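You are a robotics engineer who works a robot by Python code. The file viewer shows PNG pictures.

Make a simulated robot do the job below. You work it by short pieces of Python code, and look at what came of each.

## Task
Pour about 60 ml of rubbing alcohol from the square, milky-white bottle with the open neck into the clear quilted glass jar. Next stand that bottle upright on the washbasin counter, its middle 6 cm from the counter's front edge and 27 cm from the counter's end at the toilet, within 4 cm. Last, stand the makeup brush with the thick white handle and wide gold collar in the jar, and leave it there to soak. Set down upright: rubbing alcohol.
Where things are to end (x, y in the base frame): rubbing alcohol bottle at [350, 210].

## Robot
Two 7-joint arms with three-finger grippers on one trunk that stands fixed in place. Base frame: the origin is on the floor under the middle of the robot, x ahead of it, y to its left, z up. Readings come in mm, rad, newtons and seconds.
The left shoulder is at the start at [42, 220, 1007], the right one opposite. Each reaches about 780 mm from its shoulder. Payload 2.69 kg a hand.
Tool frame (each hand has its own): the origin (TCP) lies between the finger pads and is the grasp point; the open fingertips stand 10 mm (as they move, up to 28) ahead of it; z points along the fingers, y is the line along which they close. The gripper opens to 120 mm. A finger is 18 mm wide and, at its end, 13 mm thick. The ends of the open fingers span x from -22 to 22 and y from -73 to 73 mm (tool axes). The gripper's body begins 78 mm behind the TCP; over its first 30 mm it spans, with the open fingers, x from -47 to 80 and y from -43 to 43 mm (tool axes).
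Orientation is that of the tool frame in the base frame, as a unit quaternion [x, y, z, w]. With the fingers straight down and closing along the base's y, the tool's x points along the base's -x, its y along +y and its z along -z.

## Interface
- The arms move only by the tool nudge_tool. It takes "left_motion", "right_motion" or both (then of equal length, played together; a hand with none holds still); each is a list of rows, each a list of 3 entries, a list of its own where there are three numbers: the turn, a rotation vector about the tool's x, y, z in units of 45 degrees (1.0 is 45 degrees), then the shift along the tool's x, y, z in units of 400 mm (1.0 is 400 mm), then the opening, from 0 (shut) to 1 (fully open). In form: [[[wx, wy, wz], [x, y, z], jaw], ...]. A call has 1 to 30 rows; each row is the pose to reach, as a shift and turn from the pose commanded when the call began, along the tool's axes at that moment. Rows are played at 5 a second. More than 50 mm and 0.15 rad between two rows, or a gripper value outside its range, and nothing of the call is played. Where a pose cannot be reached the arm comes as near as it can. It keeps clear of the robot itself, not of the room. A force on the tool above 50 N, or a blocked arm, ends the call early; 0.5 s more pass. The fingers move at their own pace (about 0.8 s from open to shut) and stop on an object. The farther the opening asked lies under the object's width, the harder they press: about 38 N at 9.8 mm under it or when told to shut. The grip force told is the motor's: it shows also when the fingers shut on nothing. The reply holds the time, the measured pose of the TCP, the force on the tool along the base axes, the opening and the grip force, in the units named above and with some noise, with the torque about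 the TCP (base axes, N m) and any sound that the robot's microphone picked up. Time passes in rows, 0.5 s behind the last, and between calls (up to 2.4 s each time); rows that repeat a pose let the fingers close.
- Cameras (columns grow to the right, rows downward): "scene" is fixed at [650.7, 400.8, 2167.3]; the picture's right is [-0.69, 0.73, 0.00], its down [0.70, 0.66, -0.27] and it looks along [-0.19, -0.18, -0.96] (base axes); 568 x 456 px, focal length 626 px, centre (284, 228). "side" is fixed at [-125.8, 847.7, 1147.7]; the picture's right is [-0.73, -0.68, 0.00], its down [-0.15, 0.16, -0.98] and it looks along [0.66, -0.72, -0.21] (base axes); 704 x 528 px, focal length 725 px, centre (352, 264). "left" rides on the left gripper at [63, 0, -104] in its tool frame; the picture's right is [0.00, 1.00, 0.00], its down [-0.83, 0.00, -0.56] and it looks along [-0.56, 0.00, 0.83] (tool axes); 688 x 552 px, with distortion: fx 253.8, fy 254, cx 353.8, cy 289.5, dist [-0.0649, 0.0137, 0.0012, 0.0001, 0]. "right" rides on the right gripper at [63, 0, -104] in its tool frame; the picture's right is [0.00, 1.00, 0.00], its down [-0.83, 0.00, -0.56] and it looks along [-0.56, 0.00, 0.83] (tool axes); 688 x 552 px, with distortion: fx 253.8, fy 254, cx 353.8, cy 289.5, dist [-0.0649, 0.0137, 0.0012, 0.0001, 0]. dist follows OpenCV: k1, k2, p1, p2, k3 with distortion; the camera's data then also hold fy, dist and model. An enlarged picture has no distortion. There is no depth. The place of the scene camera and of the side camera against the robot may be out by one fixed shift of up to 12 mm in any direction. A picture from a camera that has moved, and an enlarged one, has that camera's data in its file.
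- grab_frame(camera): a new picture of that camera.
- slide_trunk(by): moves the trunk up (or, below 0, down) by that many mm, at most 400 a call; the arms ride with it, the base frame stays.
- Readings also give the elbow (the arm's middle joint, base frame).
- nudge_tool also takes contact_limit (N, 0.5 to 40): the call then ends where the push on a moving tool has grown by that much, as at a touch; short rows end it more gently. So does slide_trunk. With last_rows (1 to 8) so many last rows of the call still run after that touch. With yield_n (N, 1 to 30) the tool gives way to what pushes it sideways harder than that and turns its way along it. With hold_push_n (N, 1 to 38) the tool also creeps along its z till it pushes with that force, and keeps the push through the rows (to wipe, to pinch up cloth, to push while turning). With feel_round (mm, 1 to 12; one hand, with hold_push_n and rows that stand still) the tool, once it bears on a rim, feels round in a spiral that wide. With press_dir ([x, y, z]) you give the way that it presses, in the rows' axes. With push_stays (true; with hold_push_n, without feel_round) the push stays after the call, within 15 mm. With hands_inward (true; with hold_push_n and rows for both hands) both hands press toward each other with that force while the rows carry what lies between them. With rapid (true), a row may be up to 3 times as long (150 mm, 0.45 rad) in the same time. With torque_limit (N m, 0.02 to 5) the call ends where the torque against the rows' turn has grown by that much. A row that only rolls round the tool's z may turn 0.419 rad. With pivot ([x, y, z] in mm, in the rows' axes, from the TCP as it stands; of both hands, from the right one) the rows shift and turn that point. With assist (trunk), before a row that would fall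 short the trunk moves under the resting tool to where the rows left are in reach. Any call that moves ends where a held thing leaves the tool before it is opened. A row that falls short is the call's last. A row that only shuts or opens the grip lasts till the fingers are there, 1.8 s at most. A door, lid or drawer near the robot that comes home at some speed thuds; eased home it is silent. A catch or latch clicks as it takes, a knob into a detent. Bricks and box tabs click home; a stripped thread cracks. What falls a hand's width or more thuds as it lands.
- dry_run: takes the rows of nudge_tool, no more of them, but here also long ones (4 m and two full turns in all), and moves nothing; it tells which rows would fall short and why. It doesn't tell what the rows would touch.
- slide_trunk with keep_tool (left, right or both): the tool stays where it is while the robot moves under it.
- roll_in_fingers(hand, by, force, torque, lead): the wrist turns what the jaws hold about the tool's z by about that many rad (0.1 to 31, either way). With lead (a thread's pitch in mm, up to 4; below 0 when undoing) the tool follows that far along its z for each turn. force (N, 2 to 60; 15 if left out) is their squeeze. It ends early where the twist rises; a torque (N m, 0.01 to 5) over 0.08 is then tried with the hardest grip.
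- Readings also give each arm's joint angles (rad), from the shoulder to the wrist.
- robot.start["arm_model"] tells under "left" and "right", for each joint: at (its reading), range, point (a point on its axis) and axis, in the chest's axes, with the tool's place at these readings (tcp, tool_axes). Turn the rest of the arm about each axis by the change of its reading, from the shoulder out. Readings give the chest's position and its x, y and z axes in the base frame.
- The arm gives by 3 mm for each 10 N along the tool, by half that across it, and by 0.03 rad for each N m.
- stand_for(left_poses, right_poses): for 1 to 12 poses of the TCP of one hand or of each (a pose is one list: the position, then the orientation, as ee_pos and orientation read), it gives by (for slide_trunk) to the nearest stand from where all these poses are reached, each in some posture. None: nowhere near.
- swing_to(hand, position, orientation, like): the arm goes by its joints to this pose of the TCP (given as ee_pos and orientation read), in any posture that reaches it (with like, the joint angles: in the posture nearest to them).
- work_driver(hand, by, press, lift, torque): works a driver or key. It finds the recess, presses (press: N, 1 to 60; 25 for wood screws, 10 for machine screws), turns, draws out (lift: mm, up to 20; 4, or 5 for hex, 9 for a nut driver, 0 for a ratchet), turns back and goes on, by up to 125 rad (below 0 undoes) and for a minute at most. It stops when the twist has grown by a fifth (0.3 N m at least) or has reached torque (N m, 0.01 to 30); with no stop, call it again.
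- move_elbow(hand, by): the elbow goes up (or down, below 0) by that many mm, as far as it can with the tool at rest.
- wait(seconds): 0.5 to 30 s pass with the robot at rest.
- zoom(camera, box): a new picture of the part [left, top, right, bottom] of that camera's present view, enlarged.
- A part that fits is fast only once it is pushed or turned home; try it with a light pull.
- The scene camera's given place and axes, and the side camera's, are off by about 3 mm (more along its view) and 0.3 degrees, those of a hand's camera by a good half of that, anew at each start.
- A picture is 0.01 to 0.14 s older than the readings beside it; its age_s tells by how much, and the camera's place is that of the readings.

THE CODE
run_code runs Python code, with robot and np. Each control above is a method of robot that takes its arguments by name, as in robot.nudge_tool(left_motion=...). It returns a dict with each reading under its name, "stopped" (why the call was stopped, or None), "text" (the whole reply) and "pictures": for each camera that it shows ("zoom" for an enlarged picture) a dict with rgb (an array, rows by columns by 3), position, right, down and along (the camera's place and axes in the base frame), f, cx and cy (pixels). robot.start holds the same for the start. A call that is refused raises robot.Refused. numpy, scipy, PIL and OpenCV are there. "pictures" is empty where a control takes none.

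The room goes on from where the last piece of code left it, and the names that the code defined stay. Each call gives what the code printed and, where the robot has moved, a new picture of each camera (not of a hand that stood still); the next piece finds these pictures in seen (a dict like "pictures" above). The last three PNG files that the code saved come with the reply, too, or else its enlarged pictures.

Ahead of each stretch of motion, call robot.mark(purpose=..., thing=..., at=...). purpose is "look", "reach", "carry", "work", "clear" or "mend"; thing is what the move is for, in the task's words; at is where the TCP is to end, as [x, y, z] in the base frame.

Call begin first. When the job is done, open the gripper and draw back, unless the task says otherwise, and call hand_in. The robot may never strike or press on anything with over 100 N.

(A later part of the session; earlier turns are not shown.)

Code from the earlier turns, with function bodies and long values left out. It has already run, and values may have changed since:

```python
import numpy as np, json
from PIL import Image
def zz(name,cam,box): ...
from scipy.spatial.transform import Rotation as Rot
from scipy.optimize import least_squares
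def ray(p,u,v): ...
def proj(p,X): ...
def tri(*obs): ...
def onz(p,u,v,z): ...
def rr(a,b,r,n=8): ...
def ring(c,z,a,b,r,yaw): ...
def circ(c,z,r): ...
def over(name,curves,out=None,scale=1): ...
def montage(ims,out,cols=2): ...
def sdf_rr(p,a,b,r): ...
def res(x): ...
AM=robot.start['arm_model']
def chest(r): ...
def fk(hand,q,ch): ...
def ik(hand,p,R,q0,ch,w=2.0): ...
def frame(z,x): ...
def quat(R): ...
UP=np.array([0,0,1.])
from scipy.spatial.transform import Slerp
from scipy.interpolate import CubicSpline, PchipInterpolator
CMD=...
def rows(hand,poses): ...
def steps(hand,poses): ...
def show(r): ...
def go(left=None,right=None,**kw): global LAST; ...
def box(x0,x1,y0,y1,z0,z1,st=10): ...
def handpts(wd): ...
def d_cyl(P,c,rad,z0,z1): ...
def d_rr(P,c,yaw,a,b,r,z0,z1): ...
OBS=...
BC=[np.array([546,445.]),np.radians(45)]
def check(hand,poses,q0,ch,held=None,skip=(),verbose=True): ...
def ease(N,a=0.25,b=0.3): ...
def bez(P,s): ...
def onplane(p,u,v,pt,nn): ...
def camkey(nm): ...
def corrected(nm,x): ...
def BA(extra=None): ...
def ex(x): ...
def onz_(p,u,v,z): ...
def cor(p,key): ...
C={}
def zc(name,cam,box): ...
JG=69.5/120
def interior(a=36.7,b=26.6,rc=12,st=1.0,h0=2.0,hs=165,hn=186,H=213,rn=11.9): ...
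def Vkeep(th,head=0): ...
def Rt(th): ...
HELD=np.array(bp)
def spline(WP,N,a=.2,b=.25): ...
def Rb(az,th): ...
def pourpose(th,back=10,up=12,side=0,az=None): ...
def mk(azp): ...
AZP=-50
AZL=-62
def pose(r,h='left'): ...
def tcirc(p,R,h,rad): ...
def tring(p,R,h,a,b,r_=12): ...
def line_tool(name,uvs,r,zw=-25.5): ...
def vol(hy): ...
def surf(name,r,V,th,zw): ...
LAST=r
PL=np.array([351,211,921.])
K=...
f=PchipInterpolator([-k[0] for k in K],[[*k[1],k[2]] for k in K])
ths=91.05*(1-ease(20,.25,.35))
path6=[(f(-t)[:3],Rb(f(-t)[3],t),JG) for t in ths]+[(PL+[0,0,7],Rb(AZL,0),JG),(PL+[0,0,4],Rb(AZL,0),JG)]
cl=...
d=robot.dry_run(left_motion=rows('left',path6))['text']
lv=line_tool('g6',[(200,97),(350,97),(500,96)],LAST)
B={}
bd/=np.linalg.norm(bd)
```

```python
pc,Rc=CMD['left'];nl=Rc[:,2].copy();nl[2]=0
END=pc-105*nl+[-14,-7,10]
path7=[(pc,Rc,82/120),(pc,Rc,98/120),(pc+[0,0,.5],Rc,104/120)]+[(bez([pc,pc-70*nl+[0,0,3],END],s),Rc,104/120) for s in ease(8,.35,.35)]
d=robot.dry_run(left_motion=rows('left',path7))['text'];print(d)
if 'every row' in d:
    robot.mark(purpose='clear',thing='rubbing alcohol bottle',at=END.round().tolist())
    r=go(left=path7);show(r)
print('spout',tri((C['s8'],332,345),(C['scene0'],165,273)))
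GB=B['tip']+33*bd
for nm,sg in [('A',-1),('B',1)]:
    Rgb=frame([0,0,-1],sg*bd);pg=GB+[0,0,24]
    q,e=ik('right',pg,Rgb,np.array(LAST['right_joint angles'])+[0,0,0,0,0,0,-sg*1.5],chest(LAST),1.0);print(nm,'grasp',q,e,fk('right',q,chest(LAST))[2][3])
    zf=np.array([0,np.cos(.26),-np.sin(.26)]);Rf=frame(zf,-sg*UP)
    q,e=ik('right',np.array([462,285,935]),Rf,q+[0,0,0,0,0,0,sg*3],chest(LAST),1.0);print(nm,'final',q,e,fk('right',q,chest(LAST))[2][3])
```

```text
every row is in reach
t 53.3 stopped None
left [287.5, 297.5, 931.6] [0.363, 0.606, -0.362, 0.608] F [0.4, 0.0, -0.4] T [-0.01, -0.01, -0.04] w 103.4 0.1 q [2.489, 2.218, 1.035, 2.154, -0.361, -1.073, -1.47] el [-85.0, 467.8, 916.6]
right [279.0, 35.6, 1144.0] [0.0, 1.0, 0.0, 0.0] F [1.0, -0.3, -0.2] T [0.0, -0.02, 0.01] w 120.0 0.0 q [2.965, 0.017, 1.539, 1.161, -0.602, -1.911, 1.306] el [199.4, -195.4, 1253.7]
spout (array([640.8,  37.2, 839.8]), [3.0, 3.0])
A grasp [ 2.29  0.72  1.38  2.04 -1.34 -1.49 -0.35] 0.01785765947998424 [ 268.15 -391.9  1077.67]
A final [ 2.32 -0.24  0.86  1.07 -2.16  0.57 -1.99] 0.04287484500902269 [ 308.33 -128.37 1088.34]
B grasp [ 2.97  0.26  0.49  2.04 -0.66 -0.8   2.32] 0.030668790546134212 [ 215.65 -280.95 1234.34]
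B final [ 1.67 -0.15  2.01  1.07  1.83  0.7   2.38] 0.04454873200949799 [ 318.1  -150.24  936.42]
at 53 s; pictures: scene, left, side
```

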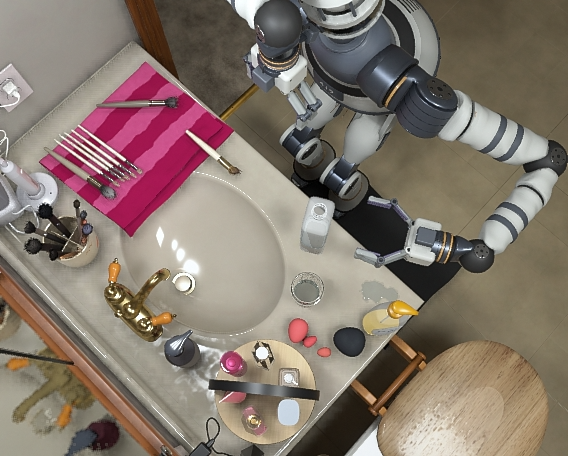

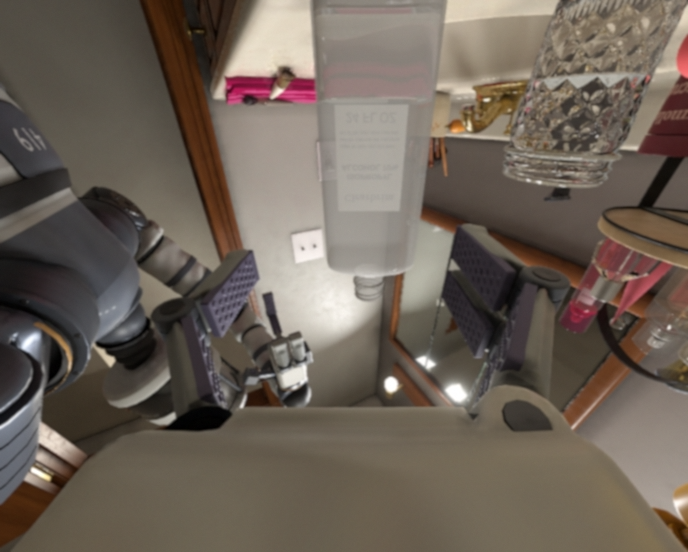

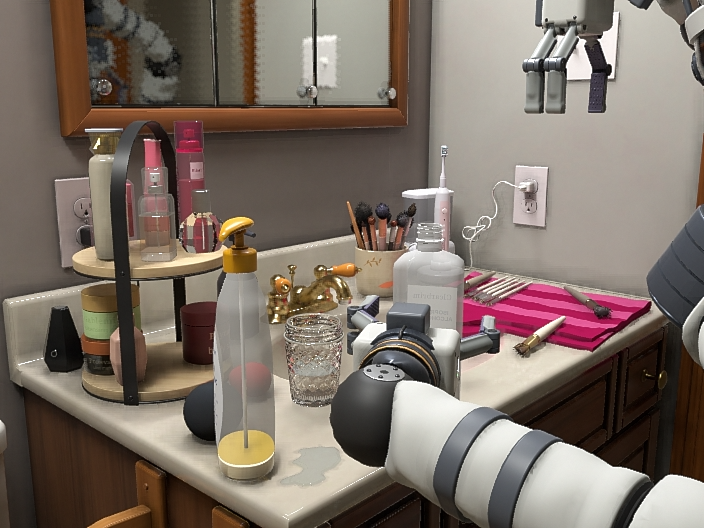

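```python
print('corner R',onz(C['scene0'],136,42,802),onz(C['right0'],77,182,802),'wall edge',onz(C['scene0'],15,140,802))
print('outlet',tri((C['scene0'],12,88),(C['side0'],531,187),(C['right0'],87,382)))
print('door frame floor',onz(C['right0'],243,124,0),onz(C['right0'],243,146,0))
print('spout',tri((C['s8'],332,330),(C['scene0'],165,273)),'faucet top',tri((C['s8'],272,250),(C['scene0'],152,283)))
OBS['wall']=lambda P:d_rr(P,[600,-600],0,370,215,1,0,2500)
OBS['faucet']=lambda P:d_rr(P,[690,40],0,70,110,10,800,910)
pr,Rr0=CMD['right']
ex_=np.array([bd[0],bd[1],0]);ex_/=np.linalg.norm(ex_)
Rgb=frame([0,0,-1],-ex_);GB=B['tip']+33*bd;print(GB)
PG=np.array([GB[0],GB[1],842.]);PRE=PG+[0,0,45]
sl=Slerp([0,1],Rot.from_matrix([Rr0,Rgb]))
path8=[(bez([pr,pr+[50,-100,-20],PRE+[0,0,110],PRE],s),sl(min(1,s*1.12)).as_matrix(),1-min(1,s*1.15)*(1-40/120)) for s in ease(16,.25,.3)]
print(steps('right',path8))
q=check('right',path8,LAST['right_joint angles'],chest(LAST))
print(robot.dry_run(right_motion=rows('right',path8+[(PG,Rgb,.3)]))['text'])
def Rfin(az,pitch,roll=0):
    a=np.radians(az);p=np.radians(pitch);z=np.array([np.cos(a)*np.cos(p),np.sin(a)*np.cos(p),-np.sin(p)])
    return frame(z,UP)@Rot.from_rotvec([0,0,np.radians(roll)]).as_matrix()
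def turnR(s,az=92,pf=15,sgn=1):
    # pitch from straight down to pf while rolling half a turn
    R1=Rfin(az,pf);RA=Rfin(az,90-1e-4)
    d=Rot.from_matrix(RA.T@Rgb).as_rotvec()[2]
    if np.sign(d)!=sgn: d+=sgn*2*np.pi
    return Rfin(az,min(90-1e-4,90+(pf-90)*s),np.degrees(d)*(1-s))
for sgn in [1,-1]:
    P=[(bez([PG,PG+[0,0,200],[455,60,1080],[462,270,1055]],s),turnR(np.clip((s-.1)/.8,0,1),sgn=sgn),0.05) for s in np.linspace(0,1,15)]+[(np.array([462,285,935.]),Rfin(92,15),.05)]
    print(sgn,robot.dry_run(right_motion=rows('right',path8[1::2]+P))['text'])
    check('right',P,q,chest(LAST))
```

```text
corner R [ 289.1 -445.8  802. ] [ 291.6 -447.2  802. ] wall edge [ 661.7 -461.   802. ]
outlet (array([ 589.4, -438. ,  988. ]), [0.6, 1.1, 1.1])
door frame floor [ 211.8 -434.3   -0. ] [ 295.8 -452.2    0. ]
spout (array([640.4,  38.6, 846.5]), [2.3, 2.3]) faucet top (array([673.4,  42. , 876.2]), [1.5, 1.5])
[ 371.08 -142.4   817.56]
[27.31  0.14]
0 [ 283.   28. 1142.] [ 2.95  0.04  1.54  1.19 -0.62 -1.91  1.26] e0.0 [ 203. -204. 1251.] {}
1 [ 290.   15. 1138.] [ 2.93  0.09  1.56  1.23 -0.65 -1.91  1.18] e0.0 [ 209. -218. 1247.] {}
2 [ 299.   -4. 1130.] [ 2.89  0.16  1.57  1.3  -0.69 -1.91  1.06] e0.0 [ 217. -237. 1241.] {}
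3 [ 309.  -24. 1118.] [ 2.84  0.23  1.59  1.38 -0.73 -1.9   0.92] e0.0 [ 227. -258. 1231.] {}
4 [ 319.  -43. 1103.] [ 2.79  0.3   1.6   1.45 -0.78 -1.9   0.79] e0.0 [ 235. -278. 1219.] {}
5 [ 329.  -62. 1086.] [ 2.73  0.36  1.62  1.53 -0.83 -1.89  0.65] e0.0 [ 243. -297. 1205.] {'wall': (247, 30)}
6 [ 337.  -78. 1067.] [ 2.68  0.43  1.63  1.6  -0.88 -1.87  0.51] e0.0 [ 250. -315. 1190.] {'wall': (224, 12)}
7 [ 345.  -93. 1045.] [ 2.62  0.49  1.64  1.67 -0.93 -1.86  0.36] e0.0 [ 255. -331. 1174.] {'wall': (204, -4)}
8 [ 352. -107. 1023.] [ 2.56  0.54  1.64  1.74 -0.98 -1.84  0.22] e0.0 [ 259. -346. 1157.] {'wall': (188, -19)}
9 [ 358. -118.  999.] [ 2.5   0.59  1.64  1.8  -1.04 -1.81  0.07] e0.0 [ 262. -358. 1141.] {'wall': (175, -31)}
10 [ 363. -128.  974.] [ 2.44  0.63  1.63  1.85 -1.09 -1.79 -0.07] e0.0 [ 265. -369. 1124.] {'wall': (165, -42)}
11 [ 367. -135.  949.] [ 2.38  0.67  1.62  1.9  -1.15 -1.76 -0.21] e0.0 [ 266. -378. 1109.] {'wall': (160, -51)}
12 [ 369. -139.  925.] [ 2.33  0.7   1.61  1.94 -1.2  -1.72 -0.34] e0.0 [ 268. -385. 1095.] {'wall': (156, -58)}
13 [ 371. -142.  906.] [ 2.29  0.71  1.59  1.97 -1.24 -1.69 -0.35] e0.0 [ 268. -388. 1085.] {'wall': (154, -61)}
14 [ 371. -142.  893.] [ 2.27  0.72  1.58  1.99 -1.27 -1.67 -0.35] e0.0 [ 269. -390. 1079.] {'wall': (153, -63)}
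15 [ 371. -142.  887.] [ 2.26  0.72  1.57  1.99 -1.28 -1.66 -0.35] e0.0 [ 269. -391. 1076.] {'wall': (153, -64)}
every row is in reach
1 right hand would fall short: row 16, 17, 18 (row 16: joint 1, 7 at its end (1 is at the shoulder); short by 4.0 mm and 0.454 rad; another posture of the arm reaches the last pose; with assist the robot looks for a place from which the rows are in reach)
0 [ 371. -142.  842.] [ 2.18  0.74  1.51  2.04 -1.39 -1.58 -0.33] e0.0 [ 272. -394. 1056.] {'counter': (24, 146), 'wall': (153, -67)}
1 [ 372. -139.  882.] [ 2.25  0.71  1.56  1.99 -1.3  -1.65 -0.34] e0.0 [ 272. -389. 1075.] {'wall': (156, -62)}
2 [ 376. -131.  918.] [ 2.28  0.71  1.64  1.93 -1.22 -1.68 -0.54] e0.0 [ 269. -388. 1083.] {'wall': (153, -61)}
3 [ 381. -116.  949.] [ 2.27  0.71  1.74  1.86 -1.16 -1.67 -0.84] e0.0 [ 269. -388. 1083.] {'wall': (154, -61)}
4 [388. -97. 976.] [ 2.24  0.69  1.83  1.79 -1.12 -1.66 -1.13] e0.0 [ 273. -383. 1081.] {'wall': (169, -56)}
5 [396. -74. 999.] [ 2.21  0.65  1.91  1.72 -1.1  -1.63 -1.42] e0.0 [ 281. -374. 1078.] {'wall': (187, -47)}
6 [ 405.  -46. 1018.] [ 2.17  0.59  1.98  1.65 -1.1  -1.58 -1.69] e0.0 [ 290. -361. 1072.] {'wall': (209, -34)}
7 [ 414.  -15. 1033.] [ 2.13  0.53  2.04  1.59 -1.12 -1.52 -1.97] e0.0 [ 301. -345. 1063.] {'wall': (234, -18)}
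8 [ 423.   20. 1045.] [ 2.08  0.46  2.1   1.54 -1.15 -1.44 -2.24] e0.0 [ 311. -326. 1053.] {'wall': (249, 1)}
9 [ 432.   57. 1053.] [ 2.02  0.38  2.14  1.49 -1.19 -1.35 -2.53] e0.0 [ 321. -304. 1040.] {'wall': (274, 23)}
10 [ 441.   96. 1059.] [ 1.97  0.29  2.18  1.44 -1.23 -1.25 -2.82] e0.0 [ 328. -280. 1026.] {}
11 [ 448.  138. 1061.] [ 1.76  0.07  2.46  1.46 -1.57 -1.34 -3.  ] e14.1 [ 333. -222.  971.] {}
12 [ 455.  181. 1062.] [ 1.88  0.18  2.12  1.62 -1.57 -0.88 -3.  ] e57.7 [ 334. -247.  998.] {}
13 [ 459.  225. 1059.] [ 2.09  0.17  1.75  1.61 -1.57 -0.43 -3.  ] e71.4 [ 331. -242. 1049.] {}
14 [ 462.  270. 1055.] [ 2.11  0.04  1.7   1.48 -1.57 -0.38 -3.  ] e72.1 [ 331. -205. 1055.] {}
15 [462. 285. 935.] [ 2.32 -0.27  0.82  1.02 -2.18  0.63 -1.95] e0.3 [ 307. -123. 1086.] {'jar': (12, 90), 'bottle': (27, 50)}
-1 every row is in reach
0 [ 371. -142.  842.] [ 2.18  0.74  1.51  2.04 -1.39 -1.58 -0.33] e0.0 [ 272. -394. 1056.] {'counter': (24, 146), 'wall': (153, -67)}
1 [ 372. -139.  882.] [ 2.25  0.71  1.56  1.99 -1.3  -1.65 -0.34] e0.0 [ 272. -389. 1075.] {'wall': (156, -62)}
2 [ 376. -131.  918.] [ 2.3   0.71  1.61  1.93 -1.21 -1.66 -0.21] e0.0 [ 267. -388. 1088.] {'wall': (155, -61)}
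3 [ 381. -116.  949.] [ 2.35  0.72  1.64  1.86 -1.12 -1.61  0.03] e0.0 [ 262. -390. 1098.] {'wall': (153, -63)}
4 [388. -97. 976.] [ 2.38  0.71  1.65  1.79 -1.04 -1.56  0.27] e0.0 [ 261. -387. 1106.] {'wall': (165, -60)}
5 [396. -74. 999.] [ 2.4   0.68  1.65  1.72 -0.97 -1.49  0.52] e0.0 [ 263. -380. 1113.] {'wall': (185, -53)}
6 [ 405.  -46. 1018.] [ 2.41  0.64  1.64  1.65 -0.91 -1.4   0.77] e0.0 [ 267. -371. 1118.] {'wall': (205, -44)}
7 [ 414.  -15. 1033.] [ 2.41  0.59  1.62  1.59 -0.84 -1.29  1.02] e0.0 [ 273. -359. 1121.] {'wall': (233, -32)}
8 [ 423.   20. 1045.] [ 2.41  0.54  1.6   1.54 -0.78 -1.17  1.27] e0.0 [ 280. -345. 1122.] {'wall': (252, -18)}
9 [ 432.   57. 1053.] [ 2.39  0.48  1.58  1.49 -0.71 -1.04  1.5 ] e0.0 [ 289. -328. 1121.] {'wall': (276, -1)}
10 [ 441.   96. 1059.] [ 2.37  0.4   1.55  1.44 -0.64 -0.91  1.72] e0.0 [ 299. -307. 1117.] {'wall': (308, 20)}
11 [ 448.  138. 1061.] [ 2.33  0.31  1.54  1.39 -0.55 -0.78  1.92] e0.0 [ 309. -283. 1110.] {'wall': (347, 44)}
12 [ 455.  181. 1062.] [ 2.28  0.21  1.53  1.31 -0.45 -0.66  2.08] e0.0 [ 319. -254. 1096.] {}
13 [ 459.  225. 1059.] [ 2.23  0.08  1.54  1.19 -0.39 -0.6   2.17] e0.0 [ 325. -215. 1084.] {}
14 [ 462.  270. 1055.] [ 2.21 -0.09  1.55  0.99 -0.38 -0.63  2.15] e0.0 [ 321. -166. 1078.] {}
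15 [462. 285. 935.] [ 1.95 -0.11  1.52  1.01 -0.44 -0.52  1.96] e0.0 [ 329. -158. 1003.] {'jar': (12, 90), 'bottle': (27, 50)}
at 53 s; pictures: scene, side
```

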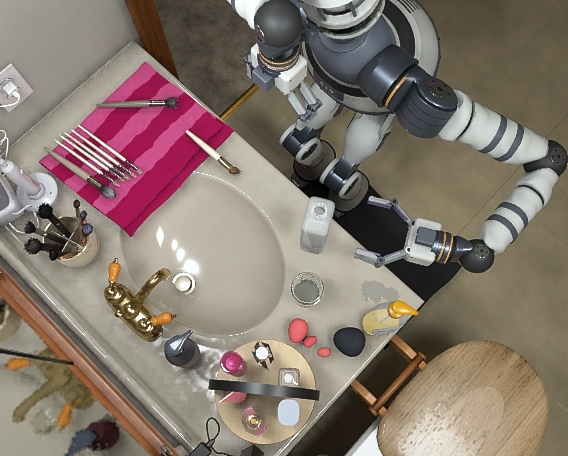

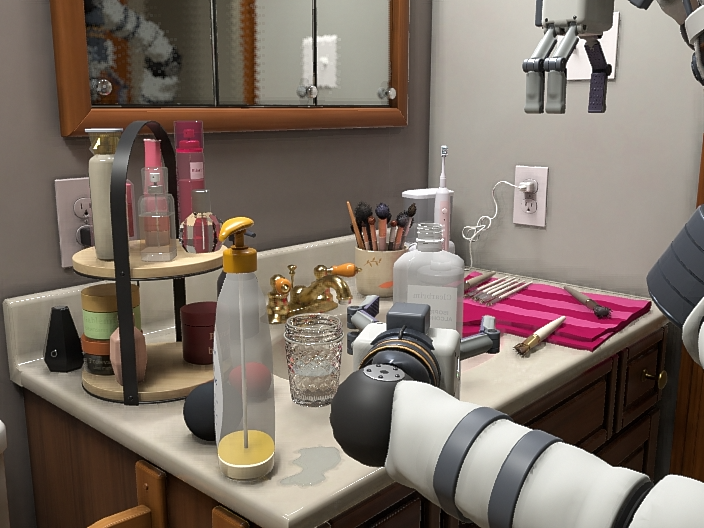

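```python
OBS['wall']=lambda P:d_rr(P,[600,-600],0,390,172,1,0,2500)
ch=chest(LAST);qs=np.array(LAST['right_joint angles'])
PRE=PG+[0,0,65]
def ik_j1(p,R,j1,q0):
    rg=np.array(AM['right']['range'])
    def f(q):
        pp,RR,_=fk('right',q,ch);return np.r_[pp-p,300*Rot.from_matrix(RR@R.T).as_rotvec(),300*(q[0]-j1)]
    return least_squares(f,q0).x
P=[(PG,Rgb,.1)]+[(bez([PG,PG+[0,0,200],[455,60,1080],[462,270,1055]],s),turnR(np.clip((s-.1)/.8,0,1),sgn=-1),0.05) for s in np.linspace(0,1,25)]+[(np.array([462,285,z]),Rfin(92,15),.05) for z in [1030,1000,970,935.]]
for j1 in [2.5,2.6,2.7,2.8,2.9]:
    q1=ik_j1(PRE,Rgb,j1,np.array([2.6,.5,1,2,-1,-1.2,-.4]));q=q1.copy();Q=[];E=[]
    for p,R,_ in P:
        q,e=ik('right',p,R,q,ch,3.0);Q.append(q);E.append(fk('right',q,ch)[2][3])
    Q=np.array(Q);E=np.array(E)
    print(j1,q1,fk('right',q1,ch)[2][3],'minY',E[:,1].min().round(),'\n   max',Q.max(0),'min',Q.min(0),'end',Q[-1],E[-1])
q1=ik_j1(PRE,Rgb,2.75,np.array([2.6,.5,1,2,-1,-1.2,-.4]))
for s in np.linspace(0,1,9):
    p,R,J=fk('right',qs+(q1-qs)*s,ch);print(p.round(),R[:,2],J[3].round())
```

```text
2.5 [ 2.5   0.7   1.34  1.97 -1.14 -1.54 -0.42] [ 252.46 -385.35 1125.28] minY -388.0 
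   max [ 2.61  0.71  1.38  2.04 -0.02 -0.49  1.95] min [ 2.05 -0.15  1.26  0.96 -1.29 -1.51 -0.4 ] end [ 2.05 -0.13  1.35  1.01 -0.07 -0.49  1.74] [ 327.34 -155.15 1026.55]
2.6 [ 2.6   0.67  1.22  1.97 -1.09 -1.46 -0.45] [ 244.1  -380.47 1144.85] minY -383.0 
   max [ 2.7   0.69  1.26  2.04  0.16 -0.49  1.85] min [ 2.1  -0.16  1.14  0.96 -1.24 -1.43 -0.43] end [ 2.1  -0.14  1.26  1.01  0.11 -0.49  1.64] [ 325.69 -152.21 1037.32]
2.7 [ 2.7   0.64  1.09  1.97 -1.03 -1.38 -0.5 ] [ 234.91 -372.94 1165.02] minY -377.0 
   max [ 2.8   0.65  1.18  2.04  0.34 -0.5   1.76] min [ 2.14 -0.18  1.01  0.96 -1.17 -1.35 -0.48] end [ 2.14 -0.16  1.18  1.01  0.3  -0.5   1.53] [ 323.32 -148.21 1048.1 ]
2.8 [ 2.8   0.59  0.96  1.97 -0.95 -1.29 -0.56] [ 224.61 -361.99 1185.99] minY -366.0 
   max [ 2.89  0.61  1.08  2.04  0.52 -0.53  1.67] min [ 2.19 -0.2   0.88  0.96 -1.09 -1.27 -0.53] end [ 2.19 -0.18  1.08  1.01  0.49 -0.53  1.42] [ 320.01 -142.81 1059.22]
2.9 [ 2.9   0.52  0.83  1.97 -0.86 -1.2  -0.63] [ 212.85 -346.33 1207.94] minY -351.0 
   max [ 2.97  0.54  1.    2.04  0.68 -0.56  1.59] min [ 2.24 -0.23  0.75  0.96 -0.99 -1.18 -0.61] end [ 2.24 -0.21  1.    1.01  0.66 -0.56  1.33] [ 316.26 -136.84 1068.91]
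[ 279.   37. 1144.] [-0.  0. -1.] [ 199. -196. 1253.]
[ 307.   17. 1123.] [ 0.03  0.   -1.  ] [ 208. -218. 1248.]
[ 331.   -5. 1099.] [ 0.05 -0.   -1.  ] [ 215. -240. 1242.]
[ 352.  -29. 1072.] [ 0.06 -0.01 -1.  ] [ 222. -262. 1234.]
[ 368.  -53. 1043.] [ 0.07 -0.02 -1.  ] [ 226. -284. 1225.]
[ 379.  -78. 1011.] [ 0.06 -0.02 -1.  ] [ 230. -306. 1214.]
[ 383. -101.  977.] [ 0.05 -0.02 -1.  ] [ 231. -327. 1202.]
[ 380. -123.  942.] [ 0.03 -0.01 -1.  ] [ 232. -348. 1189.]
[ 371. -142.  907.] [ 0.  0. -1.] [ 230. -368. 1175.]
at 53 s; pictures: none, as the robot has not moved
```

```python
zc('d1','scene',[80,0,270,150]);zc('d2','right',[0,60,270,270]);zc('d3','side',[600,300,704,528])
```

```text
at 53 s; pictures: d1.png, d2.png, d3.png
```

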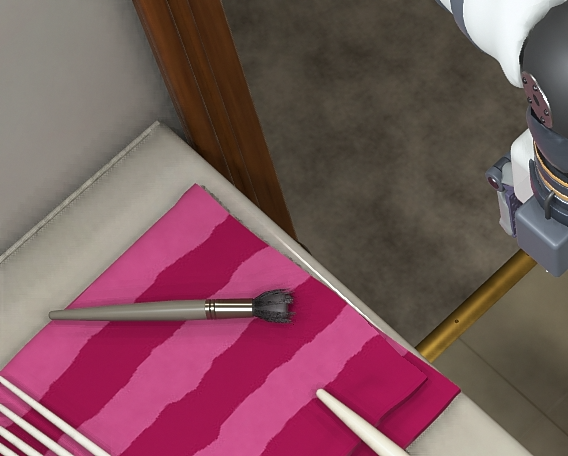

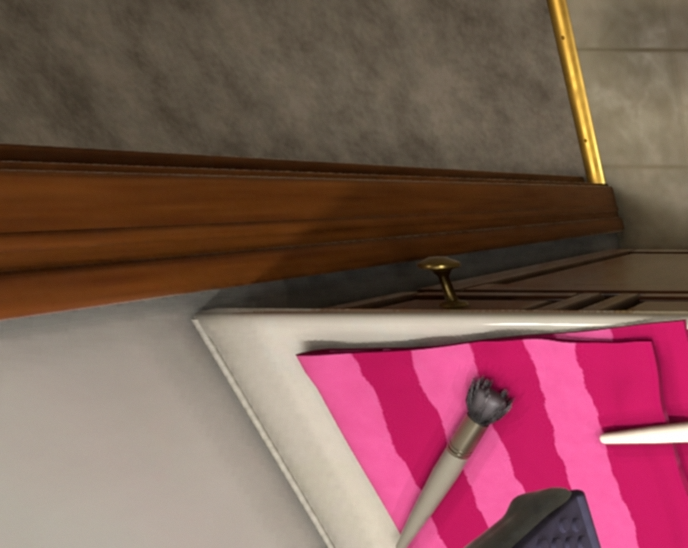

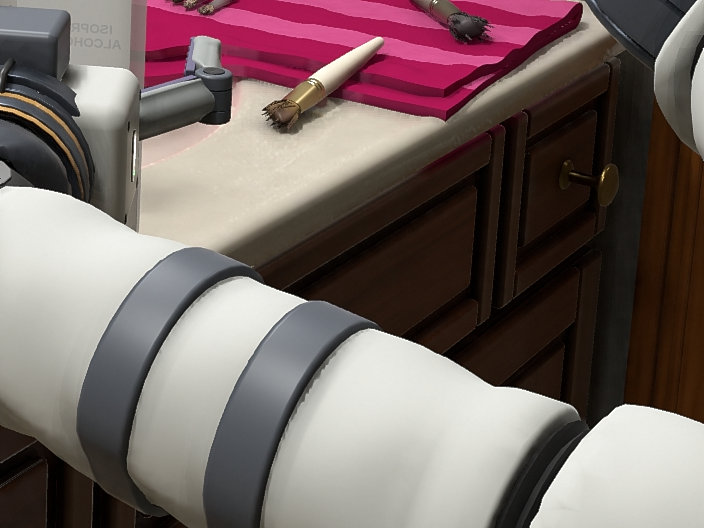

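```python
print(onz(C['d2'],612,186,0),onz(C['d2'],623,231,0))
PRE=PG+[0,0,75]
q1=ik_j1(PRE,Rgb,2.85,np.array([2.8,.5,1,2,-1,-1.2,-.5]));print(q1,fk('right',q1,ch)[2][3])
robot.mark(purpose='reach',thing='makeup brush with the thick white handle and gold collar',at=PG.round().tolist())
r=robot.swing_to(hand='right',position=PRE.tolist(),orientation=quat(Rgb),like=q1.tolist());show(r);LAST=r
CMD['right']=(PRE.copy(),Rgb)
zc('b4','right',[230,130,480,400])
```

```text
[ 211.  -442.6    0. ] [ 279.3 -439.7    0. ]
[ 2.85  0.57  0.93  1.95 -0.9  -1.29 -0.59] [ 217.69 -357.11 1196.39]
t 55.7 stopped None
left [287.8, 297.2, 931.6] [0.364, 0.605, -0.364, 0.607] F [0.8, 0.2, 0.2] T [-0.03, -0.03, 0.03] w 103.4 0.3 q [2.491, 2.217, 1.031, 2.154, -0.36, -1.075, -1.471] el [-84.8, 464.4, 913.7]
right [371.3, -142.1, 915.9] [0.728, -0.686, 0.0, 0.001] F [-0.4, 0.9, 0.3] T [0.0, 0.0, -0.01] w 120.0 0.1 q [2.82, 0.579, 0.96, 1.948, -0.927, -1.306, -0.574] el [222.1, -360.5, 1192.1]
at 56 s; pictures: scene, right, left, side, b4.png
```

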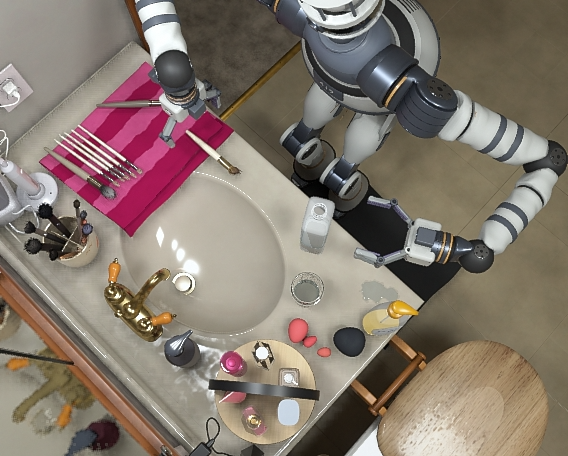

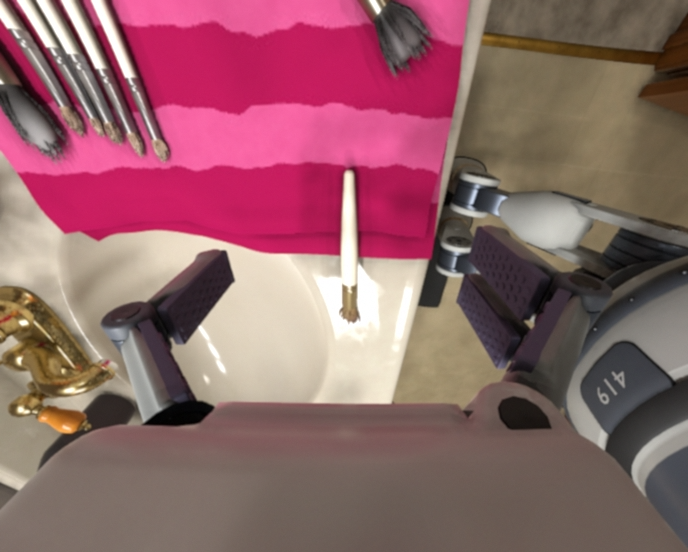

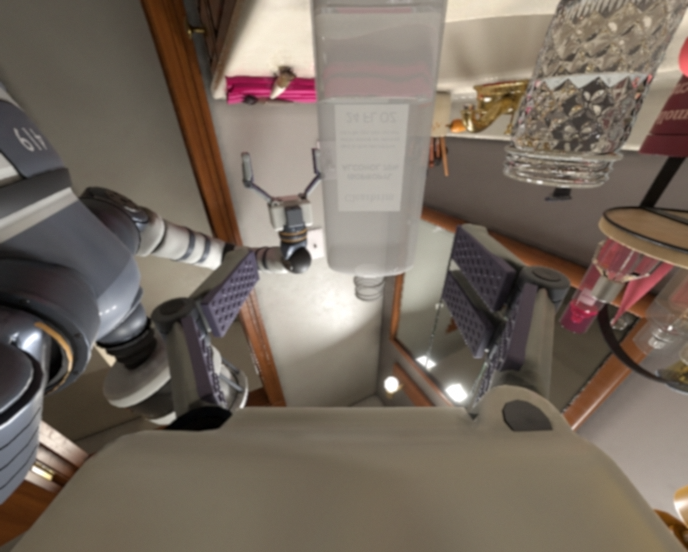

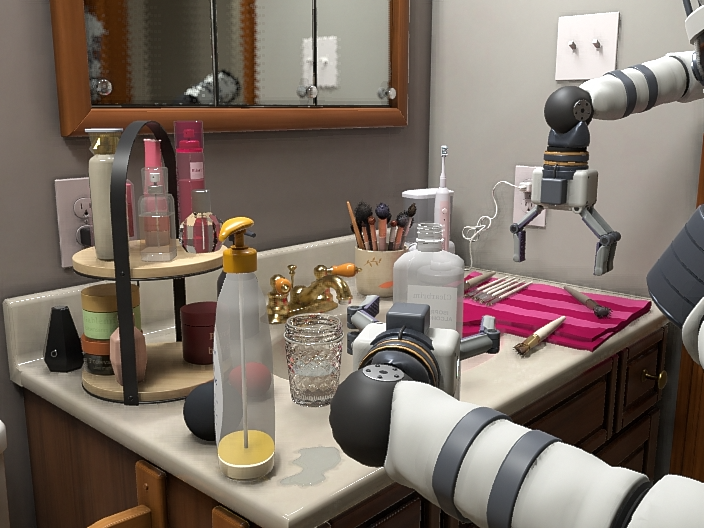

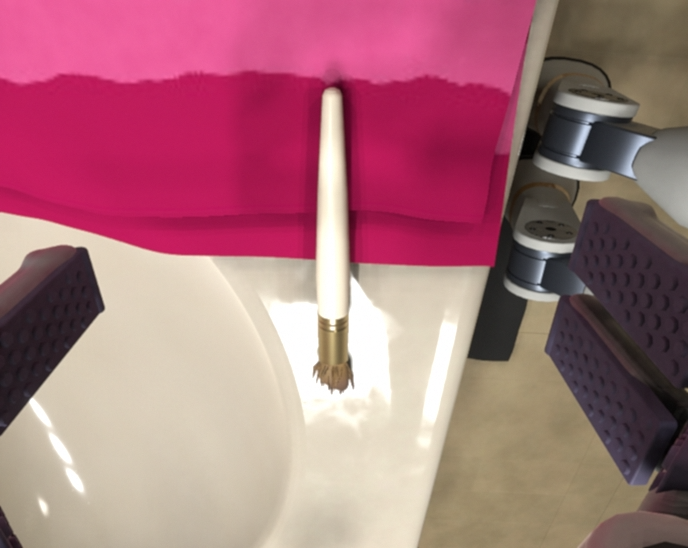

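```python
for k,o in {'tip':[(106,96),(539,137),(98,307),(332,96)],'c0':[(341,291),(326,292),(425,282),(333,318)],'c1':[(414,356),(244,360),(536,274),(334,362)]}.items():
    X,e=tri(*[(C[nm],*uv) for nm,uv in zip(['b1','b2','b3','b4'],o)]);print(k,X,e,'hand only',onz(C['b4'],*o[3],X[2]),tri((C['b2'],*o[1]),(C['b4'],*o[3])))
print('towel corner',tri((C['b1'],361,60),(C['b3'],218,64),(C['s5'],561,293),(C['b4'],486,221)))
# towel's top edge, seen from the side camera, intersected with the hand camera's view of the same edge
E_=[(250,215),(300,212),(365,212),(420,216)]
side_edge=np.array([(150,205),(250,228),(340,247),(400,257),(470,277),(540,290)],float)
zc('b5','side',[490,300,610,360])
for uv in E_:
    pts=np.array([onz(C['b4'],*uv,z) for z in [806,810,814,818]]);print(uv,pts[1],proj(C['b5'],pts).round().tolist())
zc('b6','left',[215,50,325,130])
```

```text
tip [ 374.  -175.   820.7] [1.6, 0.5, 1.2, 2.9] hand only [ 376.8 -174.2  820.7] (array([ 375.3, -174.8,  820.4]), [1.6, 1.6])
c0 [367.5 -74.9 814.4] [1.2, 2.0, 1.9, 3.9] hand only [370.9 -72.7 814.4] (array([368.4, -74.1, 814.1]), [2.9, 2.9])
c1 [366.1 -43.  809.2] [1.1, 1.8, 0.8, 3.0] hand only [368.8 -41.3 809.2] (array([366.7, -42.4, 808.9]), [2.3, 2.3])
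towel corner (array([ 305.4, -126.8,  813.4]), [1.2, 0.6, 0.3, 1.2])
(250, 215) [ 410.6 -121.7  810. ] [[201.0, 260.0], [207.0, 244.0], [214.0, 229.0], [220.0, 214.0]]
(300, 212) [ 388.5 -124.5  810. ] [[284.0, 275.0], [288.0, 259.0], [293.0, 243.0], [298.0, 228.0]]
(365, 212) [ 359.8 -126.4  810. ] [[391.0, 297.0], [393.0, 281.0], [396.0, 264.0], [399.0, 248.0]]
(420, 216) [ 335.3 -126.1  810. ] [[481.0, 318.0], [482.0, 301.0], [483.0, 284.0], [484.0, 267.0]]
at 56 s; pictures: b5.png, b6.png
```

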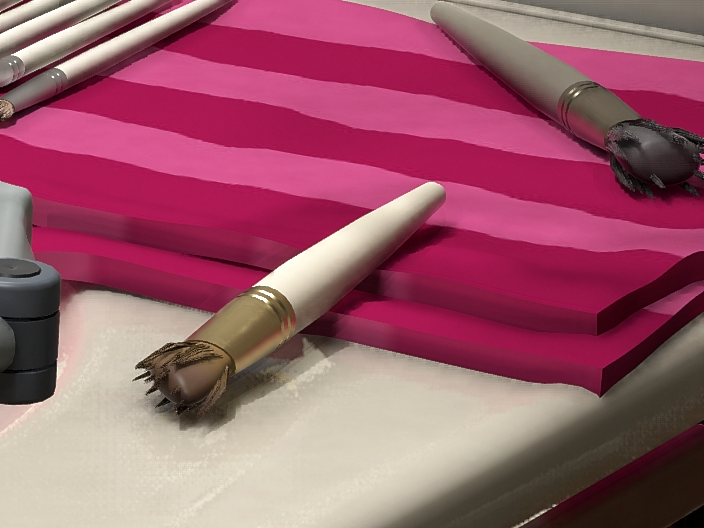

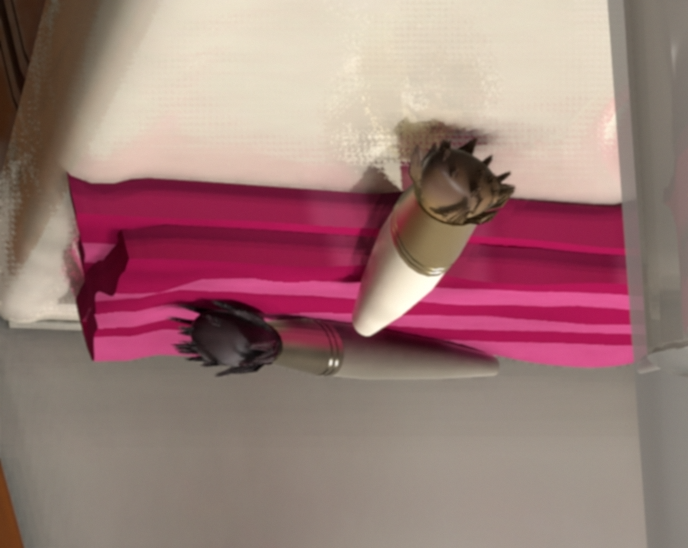

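```python
PG=np.array([372.0,-142.3,842.5])
ss=ease(7,.25,.5)
path9=[(PRE+(PG+[0,0,4]-PRE)*s,Rgb,max(34,120-86*(i+1)/4.5)/120) for i,s in enumerate(ss)]
r=go(right=path9);show(r)
zc('b7','side',[505,275,625,365]);zc('b8','left',[215,50,325,150]);zc('b9','right',[270,150,430,340])
montage([Image.open(k+'.png') for k in ['b7','b8','b9']],'m1.png')
```

```text
t 57.5 stopped None
left [287.8, 297.2, 931.4] [0.364, 0.606, -0.363, 0.607] F [-0.8, 0.0, 0.3] T [-0.02, 0.02, 0.02] w 103.4 0.2 q [2.491, 2.217, 1.04, 2.155, -0.358, -1.075, -1.468] el [-82.5, 466.3, 913.6]
right [371.6, -142.6, 846.6] [0.727, -0.686, 0.001, -0.002] F [0.0, 0.6, -0.3] T [0.01, 0.01, -0.01] w 34.0 0.1 q [2.669, 0.599, 0.941, 2.039, -1.115, -1.18, -0.466] el [247.4, -367.1, 1157.9]
at 58 s; pictures: scene, right, side, b8.png, b9.png, m1.png
```

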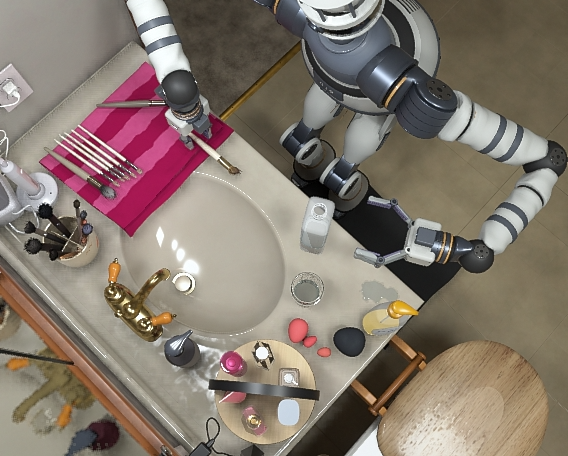

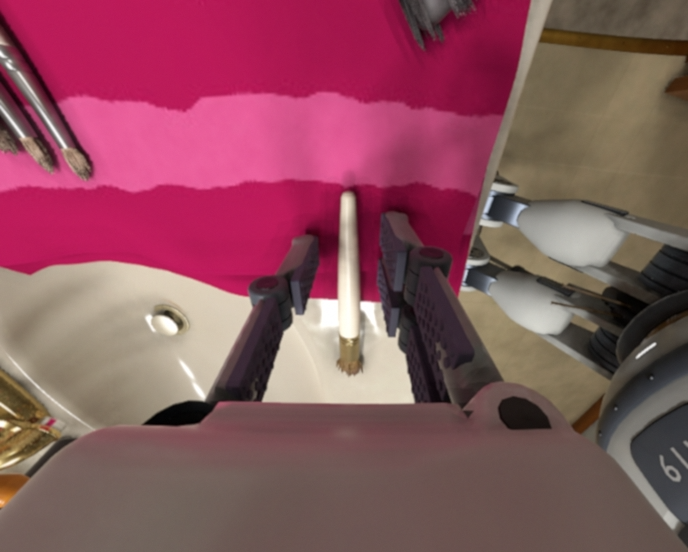

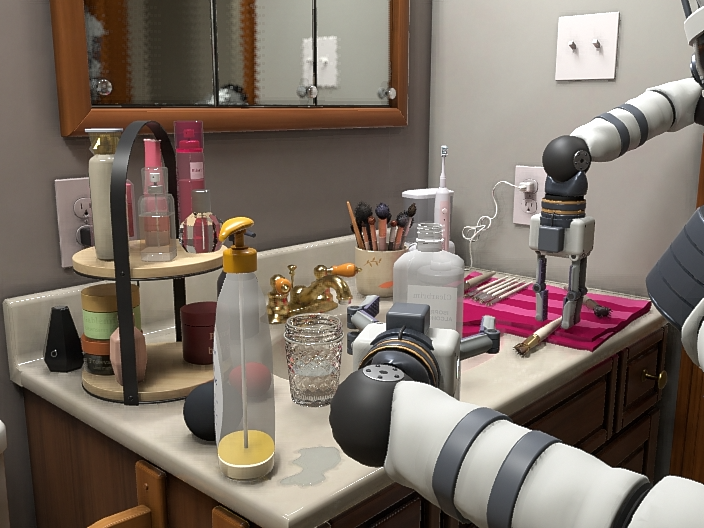

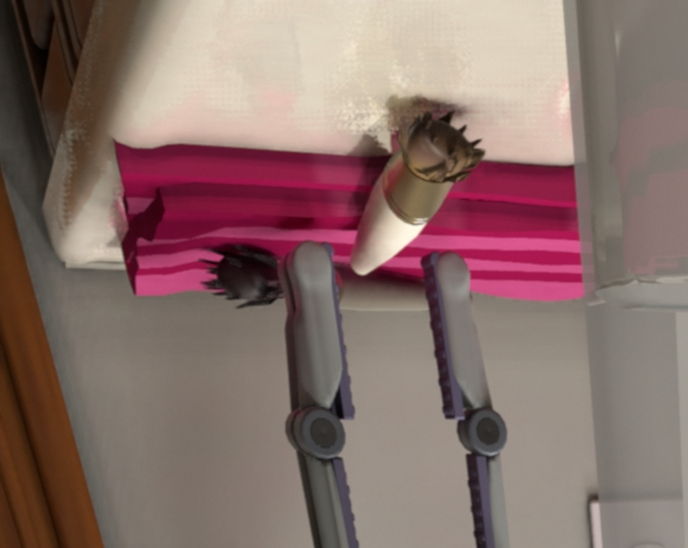

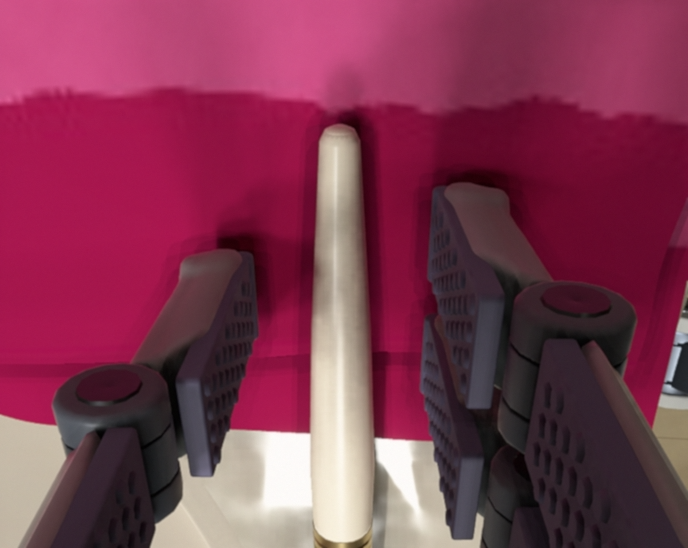

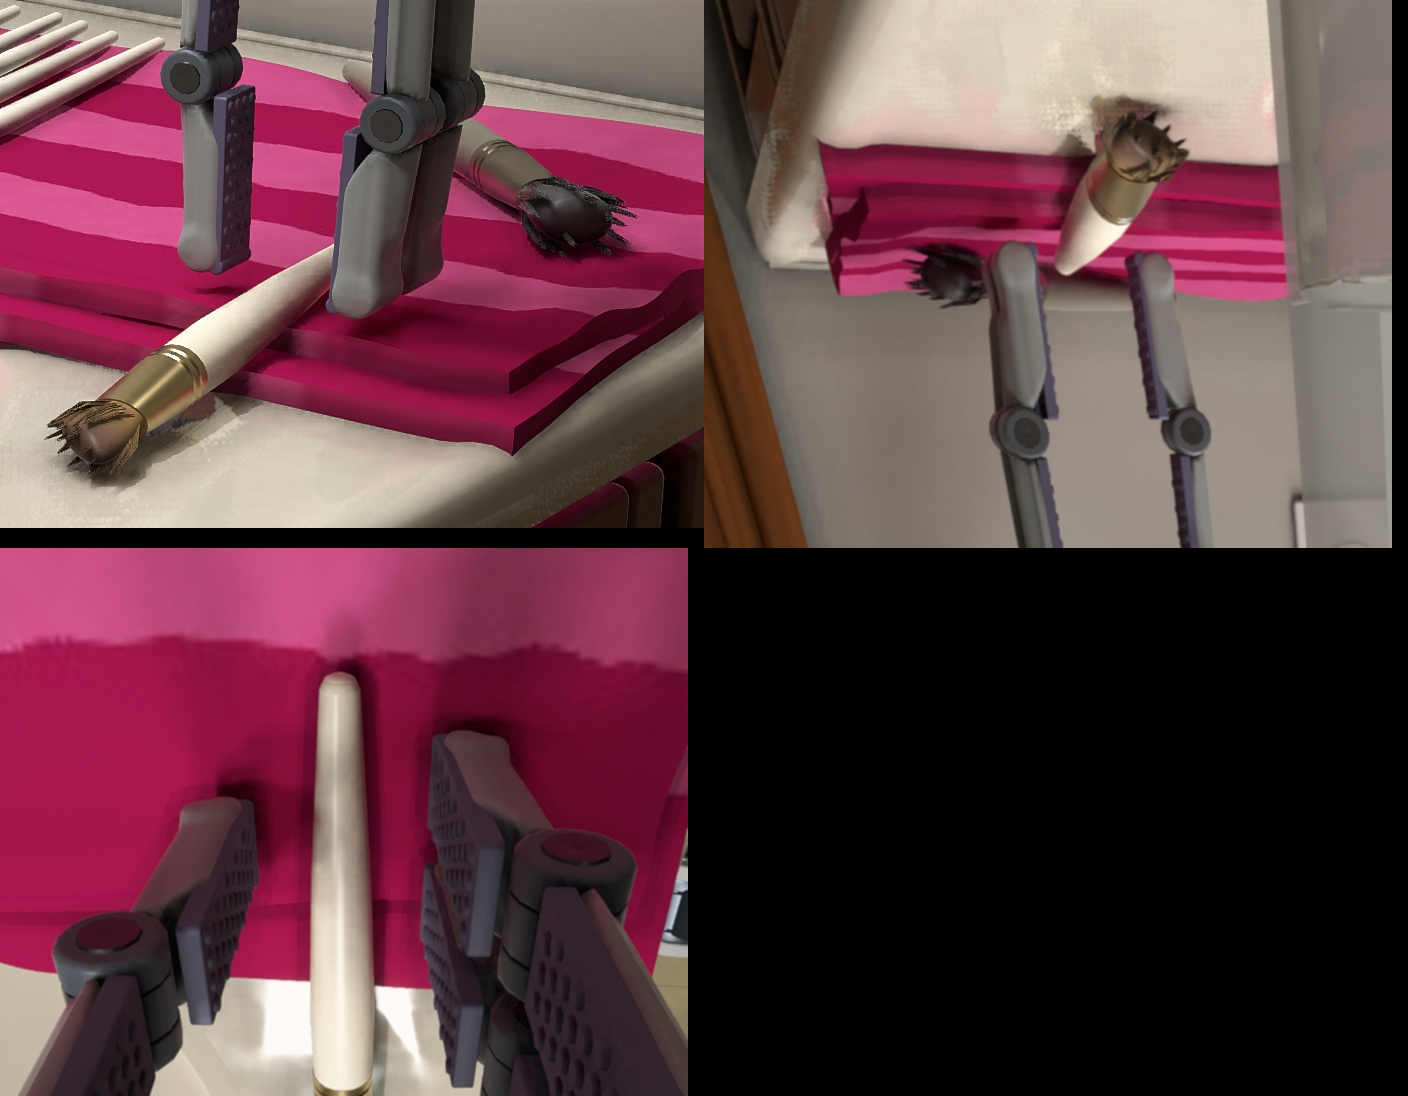

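```python
print('single tip',tri((C['b7'],215,272),(C['b8'],433,252)))
print('double tip',tri((C['b7'],335,314),(C['b8'],326,242)))
print('handle tip',tri((C['b8'],364,262),(C['b9'],339,140),(C['b1'],106,96)))
print('collar',tri((C['b8'],411,198),(C['b2'],326,292),(C['b1'],341,291)))
print('towel edge',tri((C['b8'],140,197),(C['b7'],509,374)), [onplane(C['b8'],u,v,[0,-126,0],[0,1,0]) for u,v in [(300,208),(330,210),(470,215),(520,218)]])
print('shadow',onplane(C['b7'],222,290,[392,0,0],[1,0,0]))
```

```text
single tip (array([ 388.8, -132.8,  819.9]), [0.8, 0.8])
double tip (array([ 351.3, -124.8,  818.9]), [0.1, 0.1])
handle tip (array([ 374.6, -174.6,  820.5]), [1.2, 2.4, 2.3])
collar (array([366.4, -74.9, 812.8]), [1.0, 0.9, 0.3])
towel edge (array([ 298.8, -116.2,  813.7]), [3.3, 3.3]) [array([ 345. , -126. ,  810.4]), array([ 354.3, -126. ,  810.5]), array([ 400.6, -126. ,  809.8]), array([ 418. , -126. ,  809.8])]
shadow [ 392.  -142.2  812.9]
at 58 s; pictures: none, as the robot has not moved
```

```python
PG=np.array([372.2,-142.3,840.8]);JB=8.5/120
r=go(right=[(PG+[0,0,2.5],Rgb,28/120),(PG+[0,0,.5],Rgb,23/120),(PG,Rgb,19/120),(PG,Rgb,14/120),(PG,Rgb,JB),(PG,Rgb,JB)]);show(r);print(r['right_mean force'])
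zc('c7','side',[505,275,625,365]);zc('c8','left',[215,50,325,150]);zc('c9','right',[270,170,430,400])
montage([Image.open(k+'.png') for k in ['c7','c8','c9']],'m1.png')
```

```text
t 59.4 stopped None
left [287.8, 297.2, 931.4] [0.364, 0.606, -0.364, 0.607] F [0.1, -0.5, -0.3] T [0.01, 0.01, -0.01] w 103.4 0.0 q [2.491, 2.217, 1.04, 2.155, -0.358, -1.075, -1.468] el [-82.5, 466.3, 913.6]
right [371.3, -143.8, 839.8] [0.727, -0.687, 0.002, -0.002] F [-0.8, -0.1, -0.3] T [-0.02, 0.01, -0.01] w 11.7 10.4 q [2.658, 0.597, 0.929, 2.04, -1.127, -1.166, -0.464] el [249.2, -366.8, 1156.3]
[0.16, 0.18, -0.09]
at 59 s; pictures: scene, right, side, c8.png, c9.png, m1.png
```

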